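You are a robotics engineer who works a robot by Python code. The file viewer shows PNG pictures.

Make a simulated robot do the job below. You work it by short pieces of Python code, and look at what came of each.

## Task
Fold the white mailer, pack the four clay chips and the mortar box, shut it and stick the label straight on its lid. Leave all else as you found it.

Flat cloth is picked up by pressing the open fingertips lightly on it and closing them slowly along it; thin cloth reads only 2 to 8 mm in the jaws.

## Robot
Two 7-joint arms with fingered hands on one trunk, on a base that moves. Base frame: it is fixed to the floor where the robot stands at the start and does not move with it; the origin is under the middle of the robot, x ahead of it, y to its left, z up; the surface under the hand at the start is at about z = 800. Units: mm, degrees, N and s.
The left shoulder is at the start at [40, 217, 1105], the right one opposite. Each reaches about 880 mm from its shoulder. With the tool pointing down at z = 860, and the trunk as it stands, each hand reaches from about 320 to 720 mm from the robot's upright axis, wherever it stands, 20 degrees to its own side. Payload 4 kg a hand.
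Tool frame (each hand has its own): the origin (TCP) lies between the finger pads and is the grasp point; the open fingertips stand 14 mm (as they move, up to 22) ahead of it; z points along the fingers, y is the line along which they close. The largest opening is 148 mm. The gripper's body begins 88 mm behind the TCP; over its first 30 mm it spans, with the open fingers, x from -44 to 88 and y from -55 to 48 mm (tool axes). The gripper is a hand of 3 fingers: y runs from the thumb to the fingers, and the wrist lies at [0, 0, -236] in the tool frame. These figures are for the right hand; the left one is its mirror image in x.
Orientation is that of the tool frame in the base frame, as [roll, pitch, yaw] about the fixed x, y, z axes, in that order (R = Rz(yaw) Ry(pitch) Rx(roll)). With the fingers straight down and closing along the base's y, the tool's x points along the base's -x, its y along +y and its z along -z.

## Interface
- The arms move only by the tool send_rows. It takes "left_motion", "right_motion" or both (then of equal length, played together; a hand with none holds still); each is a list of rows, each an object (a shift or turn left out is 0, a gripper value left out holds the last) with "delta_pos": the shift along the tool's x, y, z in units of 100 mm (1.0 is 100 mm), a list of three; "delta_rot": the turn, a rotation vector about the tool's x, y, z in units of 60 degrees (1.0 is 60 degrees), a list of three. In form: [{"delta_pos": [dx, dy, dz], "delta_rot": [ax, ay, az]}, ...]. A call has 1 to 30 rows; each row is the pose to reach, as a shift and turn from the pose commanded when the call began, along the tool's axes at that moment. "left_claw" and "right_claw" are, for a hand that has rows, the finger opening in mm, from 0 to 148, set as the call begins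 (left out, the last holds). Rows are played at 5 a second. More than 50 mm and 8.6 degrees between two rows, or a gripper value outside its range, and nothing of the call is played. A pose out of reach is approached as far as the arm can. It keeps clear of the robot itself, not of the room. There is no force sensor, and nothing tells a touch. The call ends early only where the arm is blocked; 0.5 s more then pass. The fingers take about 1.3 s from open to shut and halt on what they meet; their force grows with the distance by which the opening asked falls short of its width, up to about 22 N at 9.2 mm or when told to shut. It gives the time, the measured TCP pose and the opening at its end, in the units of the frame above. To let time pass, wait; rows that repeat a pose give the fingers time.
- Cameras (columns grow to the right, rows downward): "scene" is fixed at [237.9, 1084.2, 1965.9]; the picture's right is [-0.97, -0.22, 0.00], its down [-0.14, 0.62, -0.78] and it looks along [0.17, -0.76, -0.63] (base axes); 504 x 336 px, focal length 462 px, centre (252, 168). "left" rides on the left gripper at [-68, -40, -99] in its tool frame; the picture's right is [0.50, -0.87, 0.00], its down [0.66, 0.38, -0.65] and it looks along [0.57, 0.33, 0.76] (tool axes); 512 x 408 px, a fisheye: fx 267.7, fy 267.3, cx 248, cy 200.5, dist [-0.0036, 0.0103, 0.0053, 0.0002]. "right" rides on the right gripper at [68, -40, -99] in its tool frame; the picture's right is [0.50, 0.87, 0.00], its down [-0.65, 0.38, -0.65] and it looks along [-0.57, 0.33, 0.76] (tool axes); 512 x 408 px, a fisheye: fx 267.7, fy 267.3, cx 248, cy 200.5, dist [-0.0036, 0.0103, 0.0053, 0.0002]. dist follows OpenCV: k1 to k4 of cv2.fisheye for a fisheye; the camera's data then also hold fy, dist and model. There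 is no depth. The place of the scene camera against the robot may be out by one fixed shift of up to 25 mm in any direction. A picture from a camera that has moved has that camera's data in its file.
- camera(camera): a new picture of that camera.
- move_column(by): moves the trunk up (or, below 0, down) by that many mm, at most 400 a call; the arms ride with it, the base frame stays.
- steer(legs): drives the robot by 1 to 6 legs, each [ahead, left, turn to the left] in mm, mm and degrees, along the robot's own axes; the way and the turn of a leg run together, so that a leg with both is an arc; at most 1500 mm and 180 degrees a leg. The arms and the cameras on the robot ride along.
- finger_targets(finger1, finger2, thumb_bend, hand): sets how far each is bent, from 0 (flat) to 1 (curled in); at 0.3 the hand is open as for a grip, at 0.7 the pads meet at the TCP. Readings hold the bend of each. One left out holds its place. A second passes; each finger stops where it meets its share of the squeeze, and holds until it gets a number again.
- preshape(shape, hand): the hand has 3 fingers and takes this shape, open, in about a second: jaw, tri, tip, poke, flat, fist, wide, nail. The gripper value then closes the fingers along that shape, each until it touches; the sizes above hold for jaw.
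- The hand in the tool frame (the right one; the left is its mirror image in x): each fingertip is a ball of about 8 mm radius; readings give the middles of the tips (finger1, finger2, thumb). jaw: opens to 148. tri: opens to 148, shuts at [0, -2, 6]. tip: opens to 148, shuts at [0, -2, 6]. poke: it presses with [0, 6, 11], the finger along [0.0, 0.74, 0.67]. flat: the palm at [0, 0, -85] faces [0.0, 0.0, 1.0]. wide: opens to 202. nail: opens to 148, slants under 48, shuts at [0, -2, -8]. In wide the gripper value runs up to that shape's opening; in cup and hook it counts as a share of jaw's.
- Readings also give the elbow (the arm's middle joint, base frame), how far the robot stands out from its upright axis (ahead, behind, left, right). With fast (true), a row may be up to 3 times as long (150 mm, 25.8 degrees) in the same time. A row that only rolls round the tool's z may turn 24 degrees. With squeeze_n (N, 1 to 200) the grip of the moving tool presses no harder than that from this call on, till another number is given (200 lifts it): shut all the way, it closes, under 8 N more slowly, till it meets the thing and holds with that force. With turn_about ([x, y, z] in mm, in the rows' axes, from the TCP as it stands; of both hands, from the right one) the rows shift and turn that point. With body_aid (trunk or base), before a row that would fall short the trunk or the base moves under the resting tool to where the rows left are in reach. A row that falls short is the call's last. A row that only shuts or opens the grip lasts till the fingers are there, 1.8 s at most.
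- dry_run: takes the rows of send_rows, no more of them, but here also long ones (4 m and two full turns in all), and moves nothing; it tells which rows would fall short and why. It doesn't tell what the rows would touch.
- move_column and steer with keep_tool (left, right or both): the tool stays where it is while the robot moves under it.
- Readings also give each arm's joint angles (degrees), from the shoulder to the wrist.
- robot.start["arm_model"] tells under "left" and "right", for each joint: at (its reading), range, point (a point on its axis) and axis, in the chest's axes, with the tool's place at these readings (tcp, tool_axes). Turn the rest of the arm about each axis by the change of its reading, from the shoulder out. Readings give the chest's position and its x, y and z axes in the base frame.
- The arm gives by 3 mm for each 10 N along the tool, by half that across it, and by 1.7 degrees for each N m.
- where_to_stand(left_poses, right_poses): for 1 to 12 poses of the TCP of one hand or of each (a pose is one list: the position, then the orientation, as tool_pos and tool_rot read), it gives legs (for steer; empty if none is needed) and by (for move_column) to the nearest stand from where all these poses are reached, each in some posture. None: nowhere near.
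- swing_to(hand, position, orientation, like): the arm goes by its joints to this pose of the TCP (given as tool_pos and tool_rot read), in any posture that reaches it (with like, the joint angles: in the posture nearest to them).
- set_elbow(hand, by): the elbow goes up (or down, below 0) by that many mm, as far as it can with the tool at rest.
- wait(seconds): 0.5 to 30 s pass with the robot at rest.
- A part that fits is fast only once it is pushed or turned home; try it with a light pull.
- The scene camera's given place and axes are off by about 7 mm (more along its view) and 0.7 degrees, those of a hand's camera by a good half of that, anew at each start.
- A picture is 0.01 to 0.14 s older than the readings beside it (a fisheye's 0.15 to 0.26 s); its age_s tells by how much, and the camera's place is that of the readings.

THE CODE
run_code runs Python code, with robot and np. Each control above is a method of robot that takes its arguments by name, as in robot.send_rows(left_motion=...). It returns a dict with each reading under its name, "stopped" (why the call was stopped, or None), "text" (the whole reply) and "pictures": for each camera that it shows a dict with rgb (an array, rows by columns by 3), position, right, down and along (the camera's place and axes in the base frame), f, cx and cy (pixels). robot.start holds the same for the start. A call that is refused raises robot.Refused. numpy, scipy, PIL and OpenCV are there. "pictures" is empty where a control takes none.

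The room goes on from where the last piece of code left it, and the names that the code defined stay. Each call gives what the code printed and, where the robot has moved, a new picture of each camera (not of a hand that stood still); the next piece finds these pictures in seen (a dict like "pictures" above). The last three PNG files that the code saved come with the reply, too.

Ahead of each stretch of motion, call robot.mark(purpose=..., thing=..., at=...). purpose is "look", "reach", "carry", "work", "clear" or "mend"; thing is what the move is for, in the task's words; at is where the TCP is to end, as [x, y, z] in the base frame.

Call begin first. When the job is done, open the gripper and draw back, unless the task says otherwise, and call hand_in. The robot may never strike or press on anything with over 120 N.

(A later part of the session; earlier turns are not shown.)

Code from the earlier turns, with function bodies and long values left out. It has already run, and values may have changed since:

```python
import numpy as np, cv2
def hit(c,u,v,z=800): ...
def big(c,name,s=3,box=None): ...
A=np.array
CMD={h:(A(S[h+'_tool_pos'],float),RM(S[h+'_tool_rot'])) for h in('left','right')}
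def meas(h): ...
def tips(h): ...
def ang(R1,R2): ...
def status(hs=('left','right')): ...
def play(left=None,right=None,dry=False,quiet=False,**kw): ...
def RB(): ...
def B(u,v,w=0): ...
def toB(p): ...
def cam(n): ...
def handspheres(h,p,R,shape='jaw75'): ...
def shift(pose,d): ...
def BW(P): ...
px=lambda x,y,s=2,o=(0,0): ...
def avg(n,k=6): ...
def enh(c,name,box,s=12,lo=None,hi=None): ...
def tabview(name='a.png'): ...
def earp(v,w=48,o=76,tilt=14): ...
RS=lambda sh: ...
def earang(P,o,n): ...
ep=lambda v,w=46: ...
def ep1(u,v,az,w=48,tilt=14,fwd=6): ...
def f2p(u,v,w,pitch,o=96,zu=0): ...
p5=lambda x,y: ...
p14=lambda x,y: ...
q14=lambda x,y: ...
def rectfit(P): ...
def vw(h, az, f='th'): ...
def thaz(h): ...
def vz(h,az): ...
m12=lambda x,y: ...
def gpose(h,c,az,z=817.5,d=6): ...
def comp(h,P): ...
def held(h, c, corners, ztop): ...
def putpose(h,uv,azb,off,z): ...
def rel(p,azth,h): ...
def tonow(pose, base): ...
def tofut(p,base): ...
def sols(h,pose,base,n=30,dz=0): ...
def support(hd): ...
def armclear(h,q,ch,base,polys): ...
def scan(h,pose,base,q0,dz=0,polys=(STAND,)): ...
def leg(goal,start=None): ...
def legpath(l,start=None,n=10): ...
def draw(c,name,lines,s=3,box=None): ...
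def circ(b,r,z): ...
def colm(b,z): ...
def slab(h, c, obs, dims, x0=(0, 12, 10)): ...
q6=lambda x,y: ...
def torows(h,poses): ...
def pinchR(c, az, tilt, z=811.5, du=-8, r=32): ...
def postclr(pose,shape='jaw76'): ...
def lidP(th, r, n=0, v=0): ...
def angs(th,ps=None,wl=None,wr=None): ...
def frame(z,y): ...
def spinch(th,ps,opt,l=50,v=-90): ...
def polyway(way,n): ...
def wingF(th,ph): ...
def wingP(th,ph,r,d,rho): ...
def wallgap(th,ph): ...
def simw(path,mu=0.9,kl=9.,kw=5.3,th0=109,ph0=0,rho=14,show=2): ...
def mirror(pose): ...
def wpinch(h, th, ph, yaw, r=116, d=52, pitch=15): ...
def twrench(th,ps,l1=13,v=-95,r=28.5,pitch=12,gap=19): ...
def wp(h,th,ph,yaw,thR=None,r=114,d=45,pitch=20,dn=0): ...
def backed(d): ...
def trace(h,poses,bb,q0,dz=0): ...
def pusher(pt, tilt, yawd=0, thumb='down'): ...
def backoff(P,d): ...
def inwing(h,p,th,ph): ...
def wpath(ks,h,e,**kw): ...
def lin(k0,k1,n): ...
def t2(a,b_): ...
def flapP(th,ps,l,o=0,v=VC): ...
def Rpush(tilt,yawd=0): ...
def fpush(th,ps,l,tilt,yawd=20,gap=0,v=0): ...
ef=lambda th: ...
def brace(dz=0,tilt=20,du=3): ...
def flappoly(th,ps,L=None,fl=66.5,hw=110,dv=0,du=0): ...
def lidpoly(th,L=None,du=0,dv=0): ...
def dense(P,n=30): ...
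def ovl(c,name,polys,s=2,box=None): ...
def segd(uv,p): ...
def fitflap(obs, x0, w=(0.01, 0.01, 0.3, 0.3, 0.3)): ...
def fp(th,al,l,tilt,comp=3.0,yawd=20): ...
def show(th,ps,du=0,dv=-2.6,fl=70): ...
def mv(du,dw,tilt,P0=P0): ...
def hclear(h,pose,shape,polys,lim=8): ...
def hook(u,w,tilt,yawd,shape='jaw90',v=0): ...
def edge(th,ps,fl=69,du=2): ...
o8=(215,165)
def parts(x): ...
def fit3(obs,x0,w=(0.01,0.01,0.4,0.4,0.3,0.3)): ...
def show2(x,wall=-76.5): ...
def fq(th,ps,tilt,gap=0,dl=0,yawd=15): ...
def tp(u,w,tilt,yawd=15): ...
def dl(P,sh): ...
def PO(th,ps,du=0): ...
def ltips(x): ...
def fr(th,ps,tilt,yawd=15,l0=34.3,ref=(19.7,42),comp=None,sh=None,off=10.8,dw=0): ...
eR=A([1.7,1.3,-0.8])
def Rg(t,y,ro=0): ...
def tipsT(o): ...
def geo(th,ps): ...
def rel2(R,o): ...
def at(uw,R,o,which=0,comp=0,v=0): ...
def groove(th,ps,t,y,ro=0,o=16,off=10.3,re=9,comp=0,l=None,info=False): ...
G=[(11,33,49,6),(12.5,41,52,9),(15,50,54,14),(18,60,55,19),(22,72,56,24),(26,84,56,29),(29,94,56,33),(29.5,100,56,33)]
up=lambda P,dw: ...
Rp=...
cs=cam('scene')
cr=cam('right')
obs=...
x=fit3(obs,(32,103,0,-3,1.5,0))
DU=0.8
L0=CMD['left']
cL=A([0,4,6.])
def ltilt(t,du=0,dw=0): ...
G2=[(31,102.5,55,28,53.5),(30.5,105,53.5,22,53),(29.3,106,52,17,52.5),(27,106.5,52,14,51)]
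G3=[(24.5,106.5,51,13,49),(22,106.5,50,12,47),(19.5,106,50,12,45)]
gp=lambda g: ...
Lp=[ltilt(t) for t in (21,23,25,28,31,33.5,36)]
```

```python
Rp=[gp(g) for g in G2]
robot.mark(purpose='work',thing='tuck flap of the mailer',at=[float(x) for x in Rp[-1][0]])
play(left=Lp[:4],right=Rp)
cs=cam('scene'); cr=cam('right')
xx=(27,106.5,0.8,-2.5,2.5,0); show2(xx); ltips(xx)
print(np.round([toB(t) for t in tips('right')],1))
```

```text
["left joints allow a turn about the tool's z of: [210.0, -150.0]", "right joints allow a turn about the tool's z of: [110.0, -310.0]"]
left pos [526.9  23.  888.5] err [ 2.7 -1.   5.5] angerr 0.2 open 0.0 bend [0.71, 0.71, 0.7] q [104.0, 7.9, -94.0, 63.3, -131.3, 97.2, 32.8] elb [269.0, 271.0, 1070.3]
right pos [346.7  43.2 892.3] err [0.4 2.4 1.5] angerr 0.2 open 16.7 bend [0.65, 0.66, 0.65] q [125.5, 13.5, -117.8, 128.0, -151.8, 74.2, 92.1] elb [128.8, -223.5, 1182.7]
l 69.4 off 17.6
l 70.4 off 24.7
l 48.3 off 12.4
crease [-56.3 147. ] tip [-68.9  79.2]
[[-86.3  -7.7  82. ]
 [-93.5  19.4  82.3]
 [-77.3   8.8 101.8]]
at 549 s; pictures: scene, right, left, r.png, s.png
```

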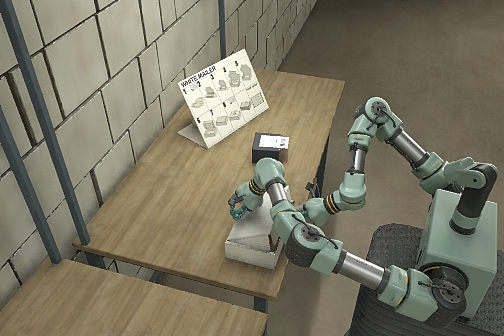

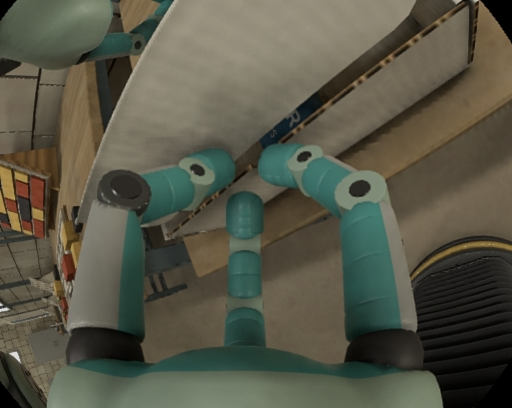

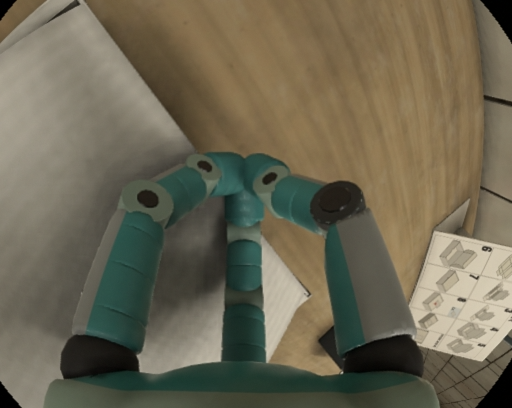

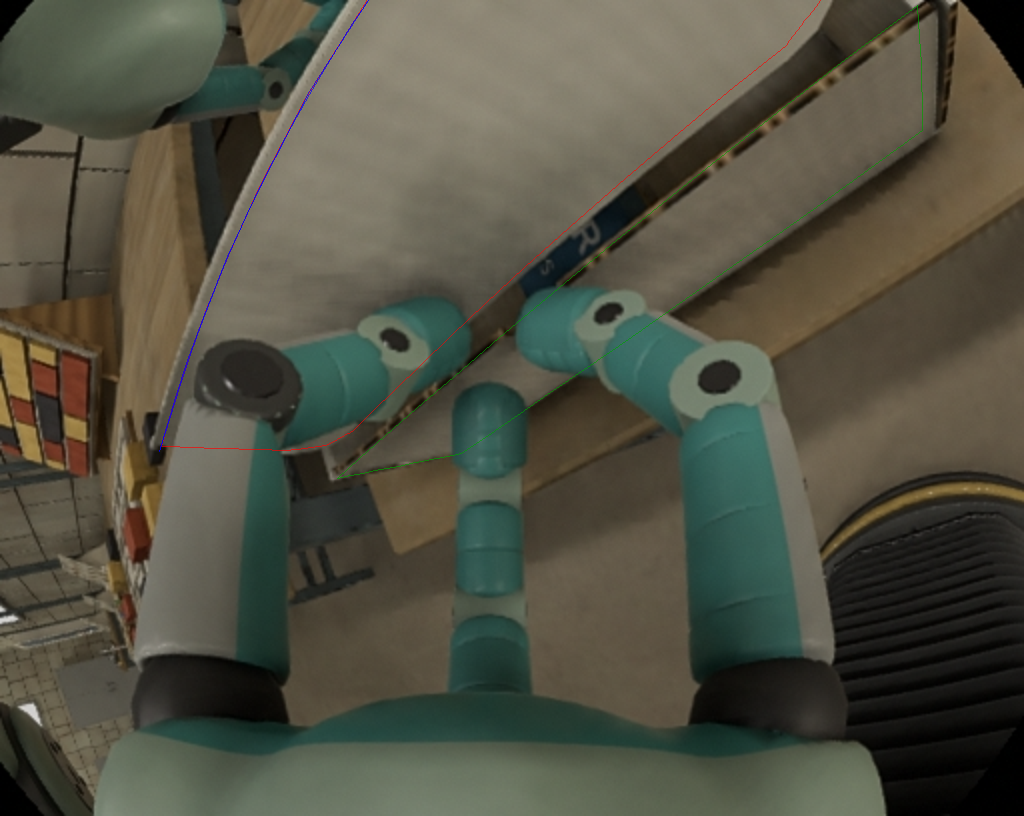

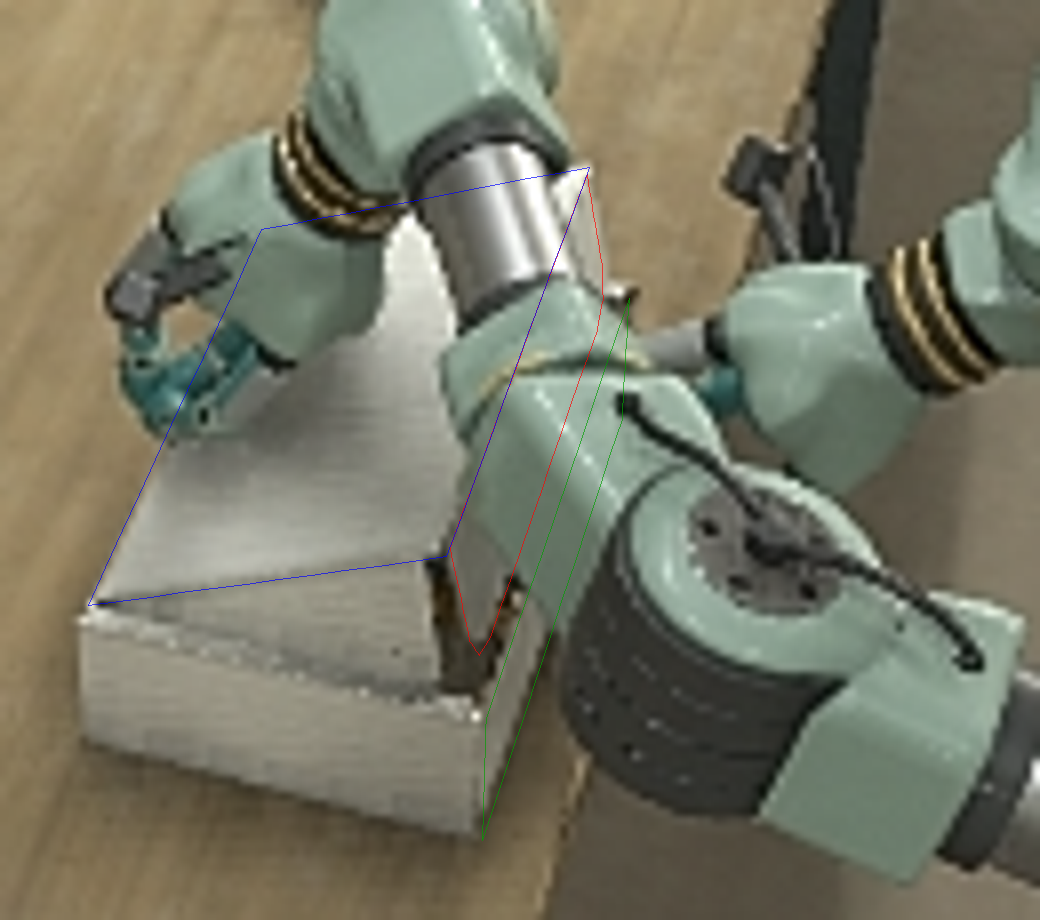

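```python
Rp=[gp(g) for g in G3]
robot.mark(purpose='work',thing='tuck flap of the mailer',at=[float(x) for x in Rp[-1][0]])
play(left=[ltilt(31,0,0.5),ltilt(33.5,0,1),ltilt(36,0,1.5)],right=Rp)
cs=cam('scene'); cr=cam('right')
xx=(19.5,106,0.8,-2.5,2.5,0); show2(xx); ltips(xx)
print(np.round([toB(t) for t in tips('right')],1))
```

```text
["left joints allow a turn about the tool's z of: [230.0, -140.0]", "right joints allow a turn about the tool's z of: [110.0, -310.0]"]
left pos [524.5  23.7 889.8] err [ 1.3 -0.4  5.3] angerr 0.2 open 0.0 bend [0.71, 0.71, 0.7] q [103.7, 11.1, -95.0, 74.3, -138.9, 94.2, 43.5] elb [272.6, 289.2, 1067.8]
right pos [345.5  41.9 876.2] err [1.5 0.6 0.5] angerr 0.5 open 15.4 bend [0.65, 0.66, 0.66] q [124.3, 12.3, -118.2, 127.1, -150.7, 75.3, 92.2] elb [134.4, -219.0, 1176.0]
l 63.0 off 19.6
l 63.1 off 26.0
l 42.9 off 7.3
crease [-64.7 127.6] tip [-68.9  58.7]
[[-88.1  -9.3  65.9]
 [-94.5  18.   66.2]
 [-74.7   7.7  85.2]]
at 550 s; pictures: scene, right, left, r.png, s.png
```

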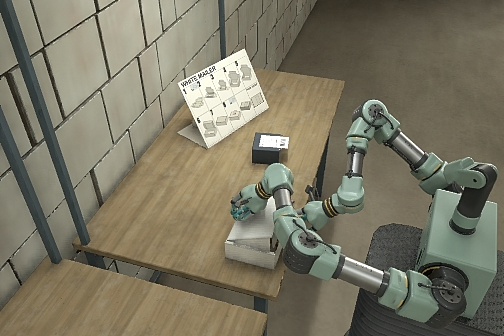

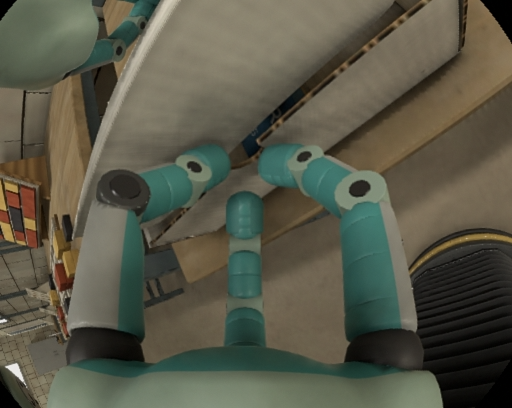

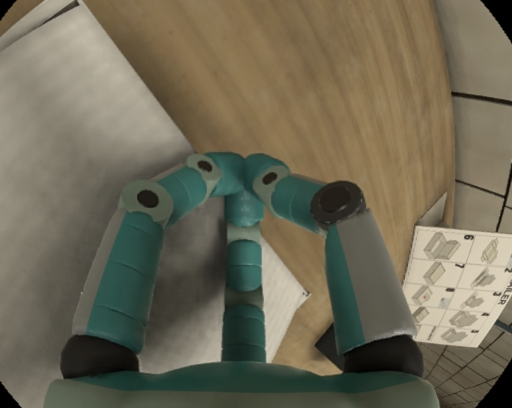

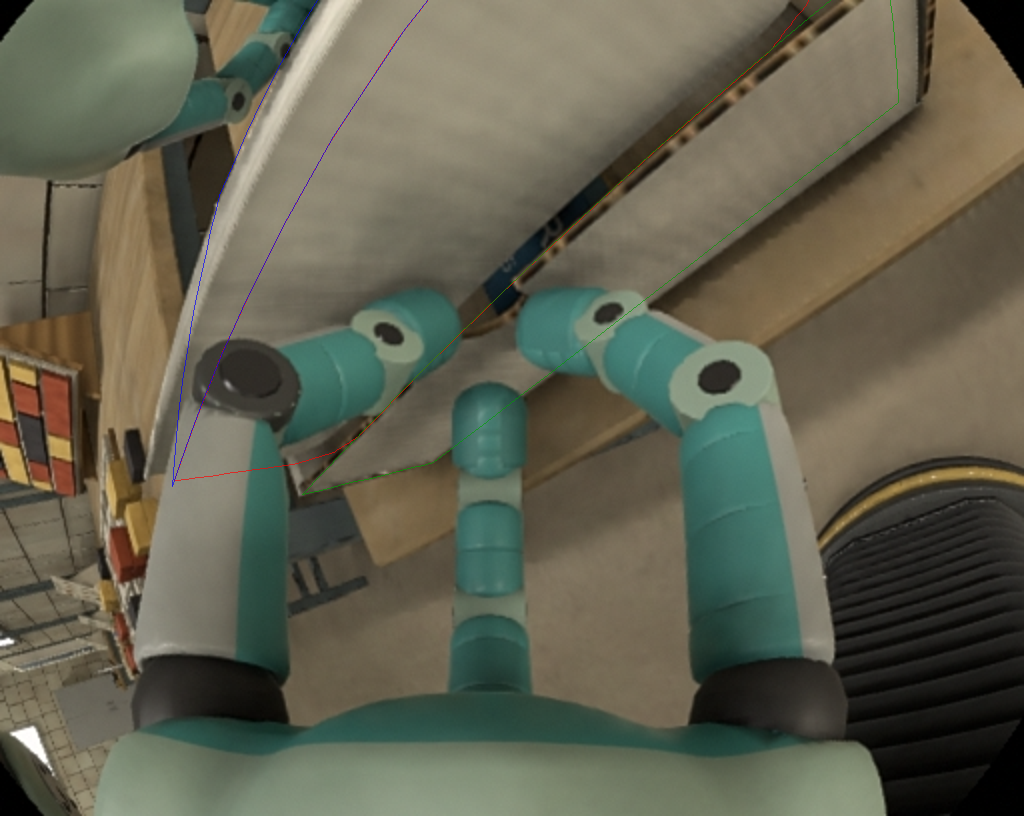

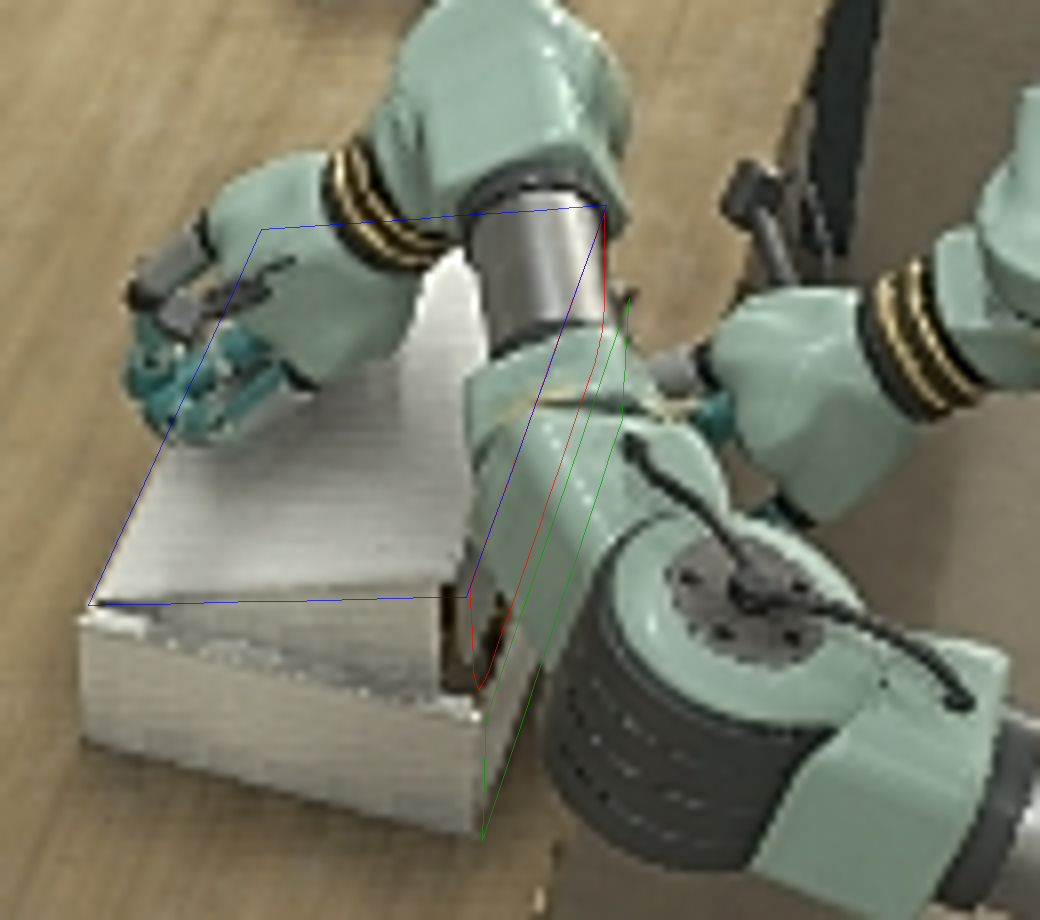

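```python
obs=[(cr,'tip',px(*p),1) for p in [(462,300),(487,277),(545,228),(605,172),(680,103),(750,40),(320,432),(300,447)]]
obs+=[(cr,'crease',px(*p),.5) for p in [(152,470),(170,400),(205,295),(262,160),(350,5)]]
obs+=[(cs,'crease',px(*p,8,o8),1) for p in [(463,560),(470,525)]]
obs+=[(cs,'lL',px(*p,8,o8),2) for p in [(200,598),(300,592),(400,586)]]
x=fit3(obs,(22,108,0.8,-2.5,2.5,0),w=(0.01,0.01,.8,.8,.8,.8)); show2(x); ltips(x)
for p in [(560,246),(700,122),(780,60),(850,3),(340,455)]: print('F top',np.round(toB(hit(cr,*px(*p),873.5)),1))
```

```text
[ 22.3 107.4   1.9  -2.8   5.6  -1.6] [3.  2.2 0.7 1.2 1.2 0.6 6.6 2.5 0.2 0.3 0.1 0.3 0.  0.2 0.5 0.2 0.3 0.4]
l 70.6 off 22.9
l 70.9 off 29.2
l 50.3 off 11.1
crease [-59.4 134.4] tip [-65.5  62.5]
F top [-78.3 -29.9  73.5]
F top [-78.6 -70.4  73.5]
F top [-79.6 -90.7  73.5]
F top [ -79.8 -109.2   73.5]
F top [-76.7  81.5  73.5]
at 550 s; pictures: r.png, s.png
```

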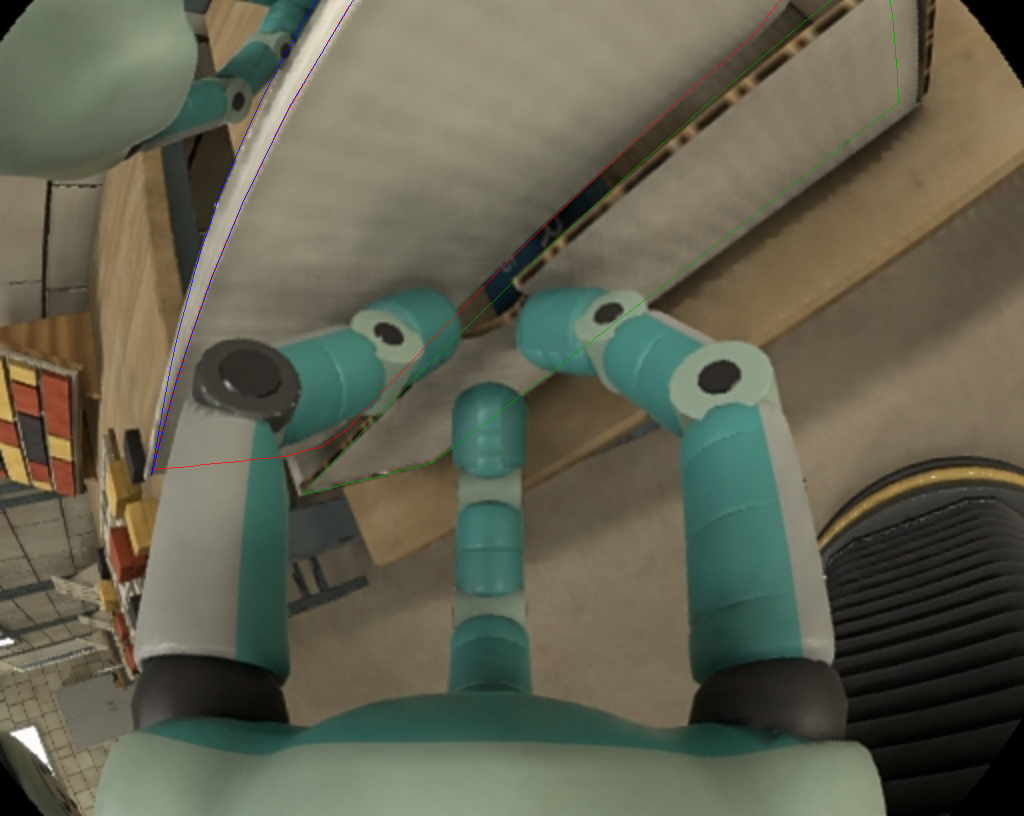

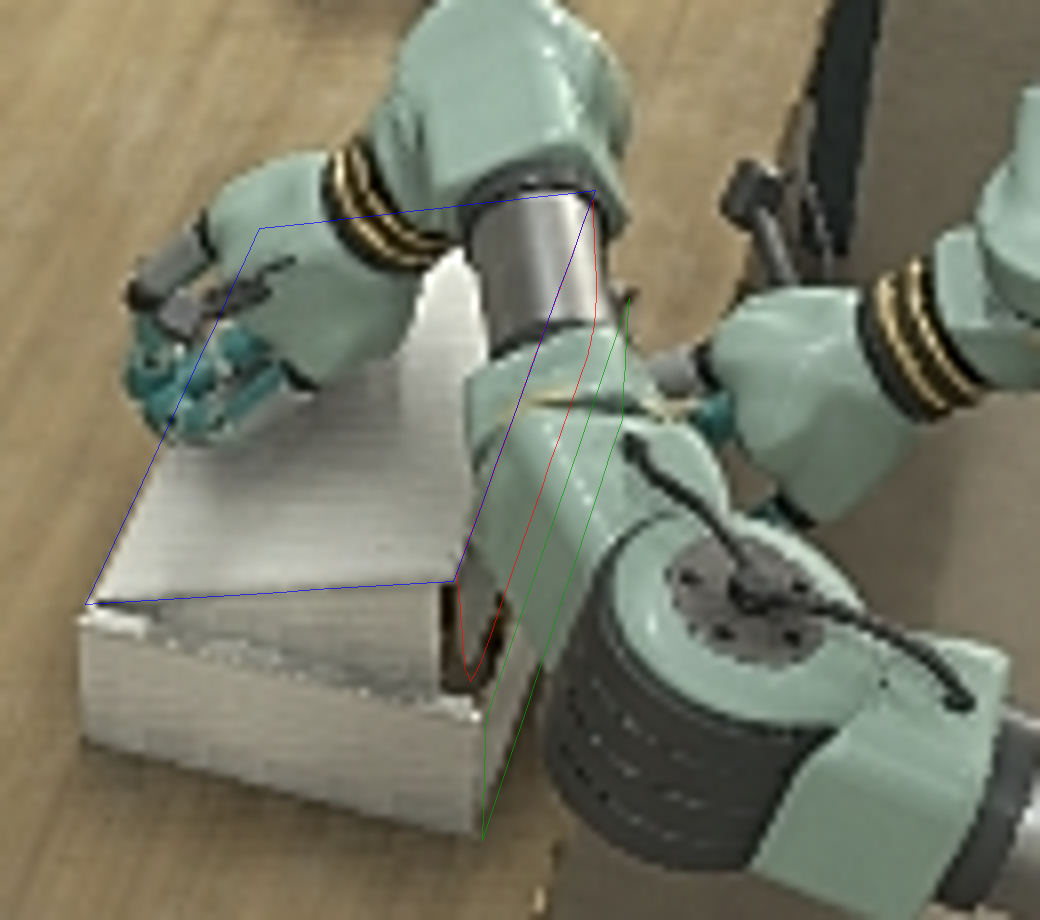

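```python
P0=CMD['right']; sb=lambda P,du,dv,dw: shift(P,RB()@A([du,dv,dw]))
Rp=[sb(P0,-1.5,0,0),sb(P0,-3.5,0,0),sb(P0,-5.5,0,0),sb(P0,-7.5,0,0),sb(P0,-14,0,1),sb(P0,-28,-3,4),sb(P0,-45,-10,10)]
Lp=[ltilt(38,0,1.5),ltilt(40,0,1.8),ltilt(42,0,2),ltilt(43.5,0,2.2)]
oth=handspheres('left',*shift(Lp[-1],[2,-1,5]),'jaw0')
print(dl(Rp[3],'jaw16'),hclear('left',shift(Lp[-1],[2,-1,5]),'jaw0',PO(15.5,100,1.5),8))
play(left=Lp,right=Rp,dry=True)
robot.mark(purpose='work',thing='lid of the mailer',at=[float(x) for x in Rp[-1][0]])
play(left=Lp,right=Rp)
cs=cam('scene'); cr=cam('right')
xx=(15.5,98,1.5,-2.5,2.5,0); show2(xx,-78)
```

```text
(51, 'th1', 'body') f1tip/lid:0 f2tip/lid:0 f12/lid:0 f22/lid:0 f11/lid:0 f21/lid:0
every row is in reach
left fingertips at the last pose, as now bent (base frame): [[526.0, 29.0, 879.0], [525.0, 18.0, 878.0], [532.0, 22.0, 884.0]]
right fingertips at the last pose, as now bent (base frame): [[300.0, 23.0, 875.0], [297.0, 51.0, 875.0], [315.0, 39.0, 894.0]]
["left joints allow a turn about the tool's z of: [250.0, -130.0]", "right joints allow a turn about the tool's z of: [100.0, -320.0]"]
left pos [523.5  23.1 890.7] err [ 1.2 -1.   5.6] angerr 0.4 open 0.0 bend [0.71, 0.71, 0.7] q [103.7, 13.0, -96.9, 82.7, -147.3, 93.0, 52.2] elb [274.7, 304.5, 1066.4]
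right pos [298.2  37.3 886.8] err [-0.2  2.6  1.1] angerr 0.4 open 15.3 bend [0.65, 0.66, 0.66] q [128.0, 13.0, -116.5, 136.3, -151.2, 80.7, 96.4] elb [118.6, -217.6, 1198.1]
at 552 s; pictures: scene, right, left, r.png, s.png
```

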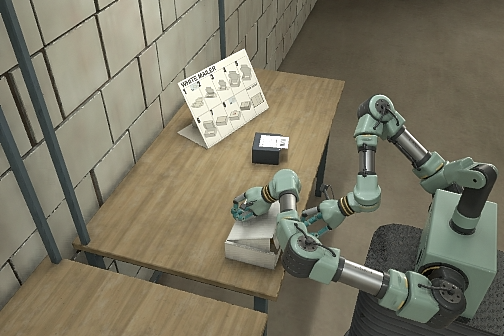

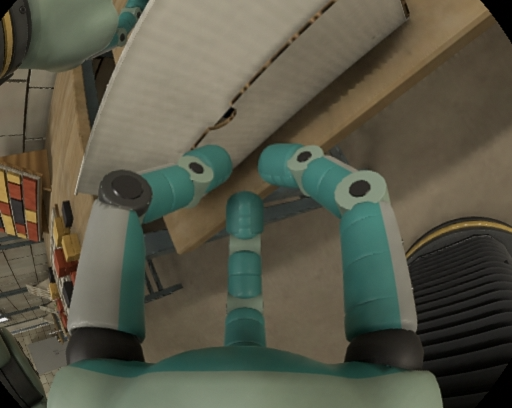

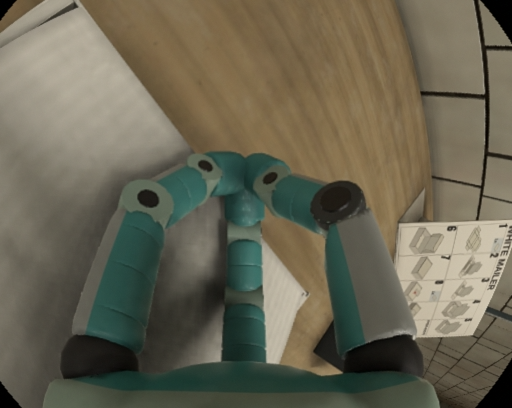

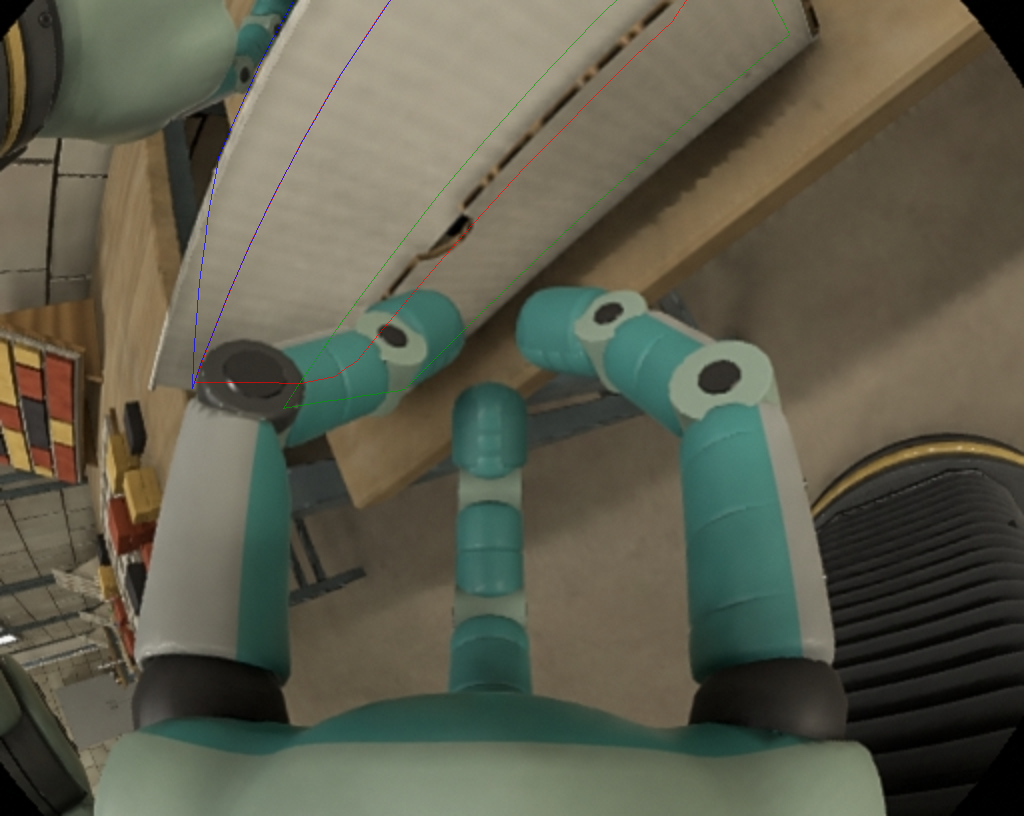

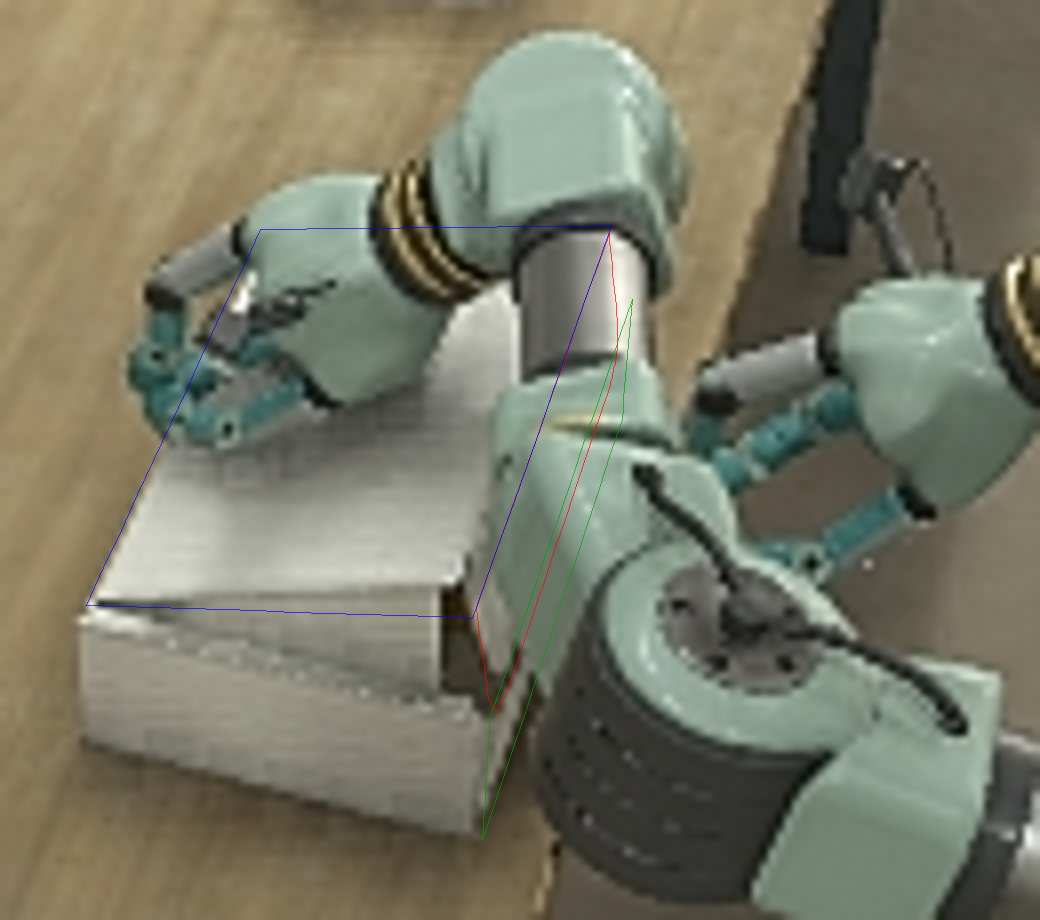

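```python
obs=[(cr,'crease',px(*p),.5) for p in [(152,380),(172,310),(225,180),(300,10)]]
obs+=[(cr,'tip',px(*p),1) for p in [(447,232),(460,218)]]
obs+=[(cs,'crease',px(*p,8,o8),1) for p in [(465,560)]]
obs+=[(cs,'lL',px(*p,8,o8),2) for p in [(200,598),(300,592),(400,587)]]
x=fit3(obs,(22,94,1.5,-2.5,2.5,0),w=(0.01,0.01,.8,.8,.8,.8)); ltips(x)
for p in [(390,293),(466,205),(560,112),(660,8)]: print('F top',np.round(toB(hit(cr,*px(*p),873.5)),1))
oth=handspheres('left',*meas('left'),'jaw0')
def lpress(th,t=45,y=25,v=-62,r=146,off=10.5):
    R=Rg(t,y); q=rel2(R,0)[0]; p=lidP(th,r,-off,v)+A([1.5,0,0]); return (B(*(p-q))-eR,R)
def tp2(u,v,w,t,y): return (B(u,v,w),Rg(t,y))
W=[tp2(-133,-20,112,49,15),tp2(-115,-38,143,47,19),tp2(-88,-50,158,46,23),tp2(-66,-55,156,45,25),lpress(23.5)]+[lpress(t) for t in (20,15,10,5,1.5,-1)]
for P,th in zip(W,(22,22,22,22,22,20,15,10,5,1.5,-1)): print(np.round(toB(P[0]),1),hclear('right',shift(P,eR),'jaw8',PO(th,94,1.5),6),dl(P,'jaw8'))
play(right=W,dry=True);
```

```text
[21.3 91.5  1.7 -3.2  2.5 -0.2] [0.8 0.3 1.6 0.2 0.2 0.2 0.5 0.1 0.4 0.4]
l 77.2 off 49.9
l 79.1 off 56.0
l 55.7 off 45.6
crease [-61.9 132.3] tip [-85.2  67.3]
F top [-88.   25.3  73.5]
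F top [-88.8 -16.7  73.5]
F top [-91.  -54.7  73.5]
F top [-89.9 -91.   73.5]
[-133.  -20.  112.]  (41, 'th1', 'wrist')
[-115.  -38.  143.]  (13, 'th1', 'wrist')
[-88. -50. 158.]  (-3, 'th1', 'wrist')
[-66. -55. 156.] f1tip/lid:3 f1tip/flap:3 f12/lid:4 f12/flap:4 f2tip/flap:5 f2tip/lid:5 (-1, 'th1', 'wrist')
[-46.8 -57.7 149.2] f22/lid:-1 f22/flap:-1 f2tip/lid:0 f1tip/lid:4 f2tip/flap:4 f12/lid:4 f11/lid:5 f11/flap:5 (4, 'palm', 'wrist')
[-50.7 -57.7 141.2] f22/lid:-4 f22/flap:-4 f2tip/lid:-3 f1tip/lid:-0 f12/lid:0 f2tip/flap:1 f11/lid:2 f11/flap:2 f12/flap:3 (7, 'th1', 'body')
[-55.4 -57.7 129.3] f22/lid:-3 f2tip/lid:-2 f22/flap:-2 f1tip/lid:-0 f12/lid:0 f2tip/flap:1 f11/lid:3 f11/flap:3 f12/flap:4 (12, 'th1', 'body')
[-59.1 -57.7 117.1] f2tip/lid:-2 f22/lid:-1 f22/flap:-1 f1tip/lid:-0 f12/lid:1 f2tip/flap:2 f11/lid:4 f11/flap:4 f12/flap:5 (18, 'th1', 'body')
[-61.6 -57.7 104.6] f2tip/lid:-1 f1tip/lid:-0 f22/lid:-0 f22/flap:0 f12/lid:1 f2tip/flap:2 f11/lid:5 f11/flap:6 f12/flap:6 (22, 'th1', 'body')
[-62.8 -57.7  95.7] f2tip/lid:-1 f1tip/lid:-0 f22/lid:1 f12/lid:1 f22/flap:1 f2tip/flap:2 (26, 'th1', 'body')
[-63.3 -57.7  89.3] f1tip/lid:-0 f2tip/lid:-0 f22/F:0 f12/lid:1 f22/lid:1 f22/flap:1 f2tip/flap:2 f2tip/F:3 f11/F:6 (28, 'th1', 'body')
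every row is in reach
right fingertips at the last pose, as now bent (base frame): [[373.0, -34.0, 879.0], [363.0, -8.0, 879.0], [384.0, -15.0, 896.0]]
at 552 s; pictures: scene
```

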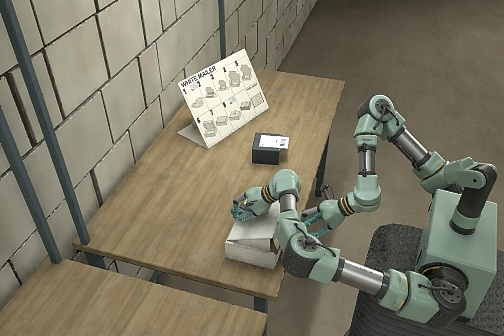

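```python
lp=lambda th: lpress(th,45,22,-94,147)
W=[tp2(-134,-32,106,49,15),tp2(-122,-62,134,47,18),tp2(-96,-84,155,46,21),tp2(-70,-90,157,45,22),lp(24)]+[lp(t) for t in (20.5,16,11,6)]
W2=[lp(3),lp(0.5),lp(-1.2)]
for P,th in zip(W+W2,(21.3,21.3,21.3,21.3,21.3,20.5,16,11,6,3,0.5,-1)): print(np.round(toB(P[0]),1),hclear('right',shift(P,eR),'jaw8',PO(th,92,1.5),4),dl(P,'jaw8'))
play(right=W+W2,dry=True)
robot.mark(purpose='work',thing='lid of the mailer',at=[float(x) for x in W[-1][0]])
play(right=W,right_claw=0); status(['left'])
cs=cam('scene'); cr=cam('right')
xx=(6,92,1.5,-2.5,2.5,0); show2(xx,-84)
```

```text
[-134.  -32.  106.]  (49, 'th1', 'wrist')
[-122.  -62.  134.]  (35, 'th1', 'wrist')
[-96. -84. 155.]  (31, 'th1', 'wrist')
[-70. -90. 157.]  (31, 'th1', 'wrist')
[-46.8 -89.5 150.8] f22/lid:3 f22/flap:3 f2tip/lid:4 (27, 'palm', 'wrist')
[-50.8 -89.5 142.7] f22/lid:-4 f22/flap:-4 f2tip/lid:-3 f1tip/lid:-0 f12/lid:0 f2tip/flap:1 f12/flap:3 f11/lid:4 (32, 'palm', 'wrist')
[-55.2 -89.5 132. ] f22/lid:-3 f22/flap:-2 f2tip/lid:-2 f1tip/lid:-0 f12/lid:0 f2tip/flap:1 f12/flap:4 (38, 'palm', 'wrist')
[-59.1 -89.5 119.7] f2tip/lid:-2 f22/lid:-1 f22/flap:-1 f1tip/lid:-0 f12/lid:0 f2tip/flap:1 (44, 'th1', 'body')
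[-61.9 -89.5 107.2] f2tip/lid:-1 f22/lid:-0 f1tip/lid:-0 f22/flap:-0 f12/lid:1 f2tip/flap:2 (47, 'th1', 'body')
[-63.1 -89.5  99.6] f2tip/lid:-1 f1tip/lid:-0 f22/lid:0 f22/flap:1 f12/lid:1 f2tip/flap:2 (49, 'th1', 'body')
[-63.7 -89.5  93.2] f2tip/lid:-0 f1tip/lid:-0 f22/lid:1 f12/lid:1 f22/flap:1 f2tip/flap:2 f22/F:4 (51, 'th1', 'body')
[-64.  -89.5  88.8] f1tip/lid:-1 f2tip/lid:-1 f22/F:-0 f12/lid:0 f22/lid:1 f22/flap:1 f2tip/flap:2 f2tip/F:3 (53, 'th1', 'body')
every row is in reach
right fingertips at the last pose, as now bent (base frame): [[369.0, -66.0, 878.0], [360.0, -39.0, 878.0], [381.0, -47.0, 895.0]]
["right joints allow a turn about the tool's z of: [160.0, -80.0]"]
right pos [369.2 -52.9 907.8] err [1.8 1.2 0.6] angerr 0.5 open 0.1 bend [0.71, 0.71, 0.7] q [127.9, 32.0, -121.1, 120.9, -127.8, 52.2, 62.2] elb [72.8, -327.6, 1167.7]
left pos [522.8  23.  887.9] err [ 0.5 -1.1  2.8] angerr 0.2 open 0.0 bend [0.71, 0.71, 0.7] q [103.6, 13.1, -97.1, 83.1, -147.5, 93.1, 52.7] elb [276.1, 305.4, 1063.1]
at 554 s; pictures: scene, right, r.png, s.png
```

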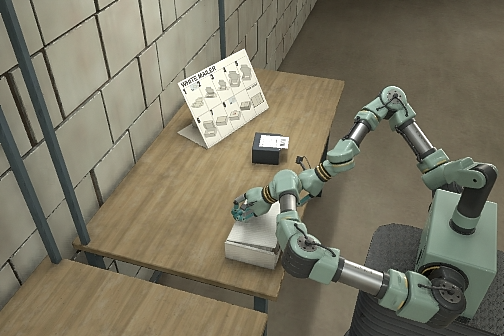

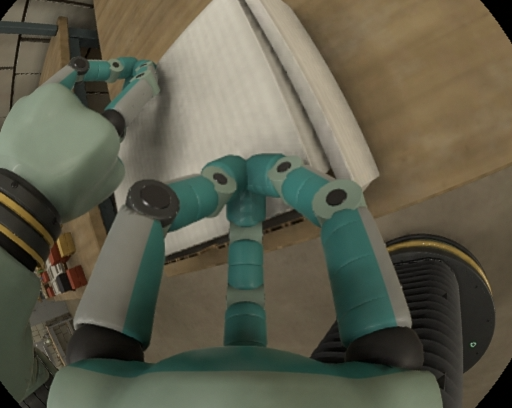

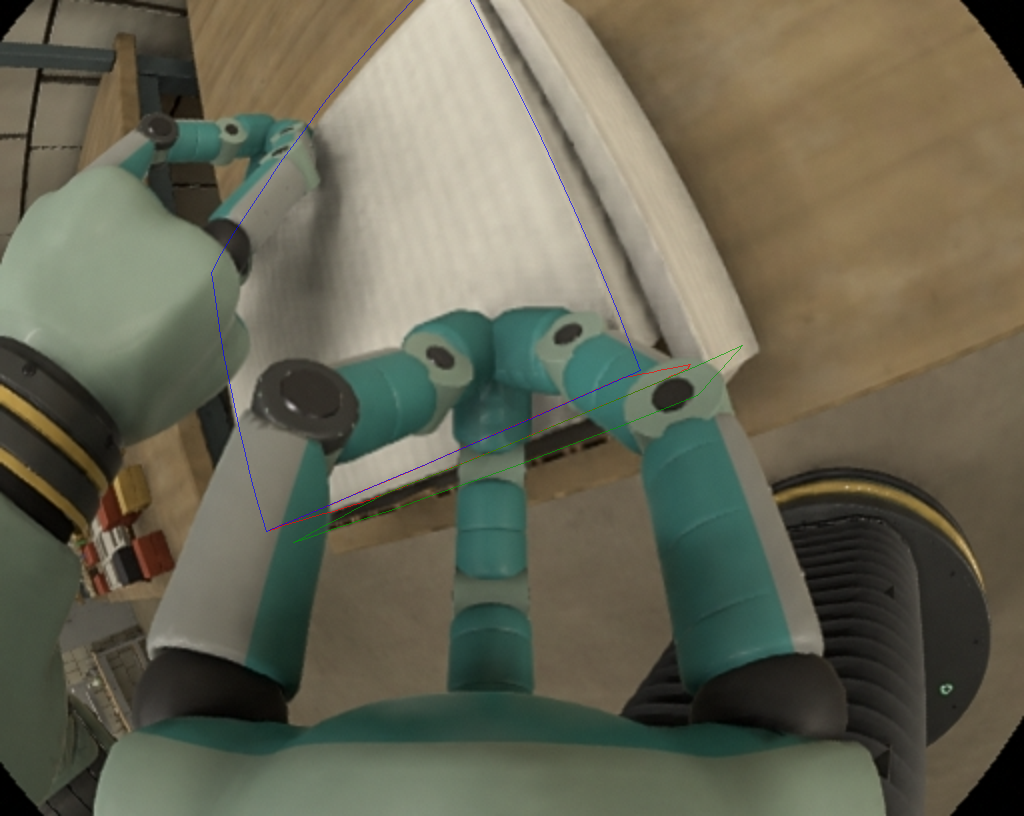

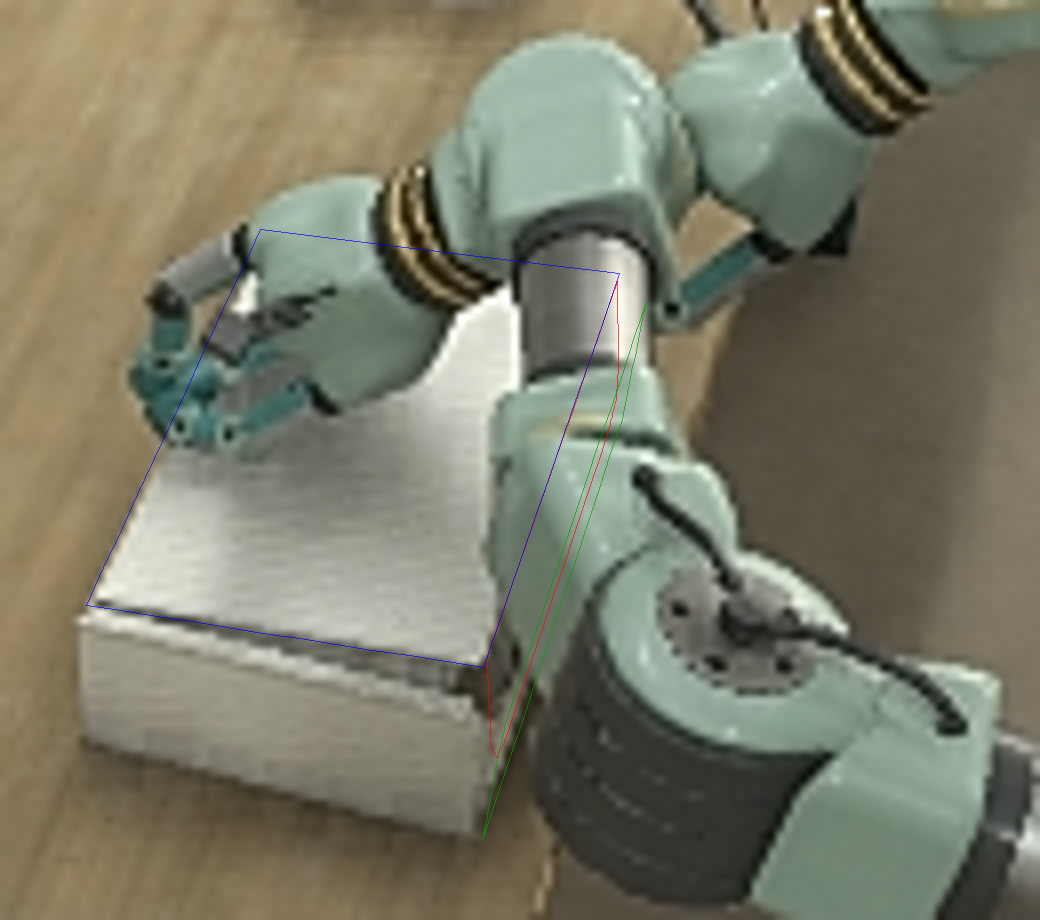

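```python
robot.mark(purpose='work',thing='lid of the mailer',at=[float(x) for x in W2[-1][0]])
play(right=W2); status(['left'])
cs=cam('scene'); cr=cam('right'); cl=cam('left')
xx=(0,90,1.5,-2.5,2.5,0); show2(xx,-84); big(cl,'l.png',2)
print(np.round([toB(t) for t in tips('right')],1))
```

```text
["right joints allow a turn about the tool's z of: [160.0, -270.0]"]
right pos [365.  -52.5 889.8] err [-0.3  1.4  1. ] angerr 0.4 open 0.1 bend [0.71, 0.71, 0.7] q [126.5, 31.9, -122.4, 122.8, -132.5, 52.2, 66.2] elb [74.3, -328.2, 1157.5]
left pos [522.7  23.  887.7] err [ 0.4 -1.1  2.6] angerr 0.2 open 0.0 bend [0.71, 0.71, 0.7] q [103.6, 13.1, -97.0, 83.1, -147.5, 93.1, 52.7] elb [276.1, 305.4, 1063.1]
[[-61.5 -92.6  82.1]
 [-65.1 -83.   83.1]
 [-57.  -85.6  89.6]]
at 556 s; pictures: scene, right, r.png, s.png, l.png
```

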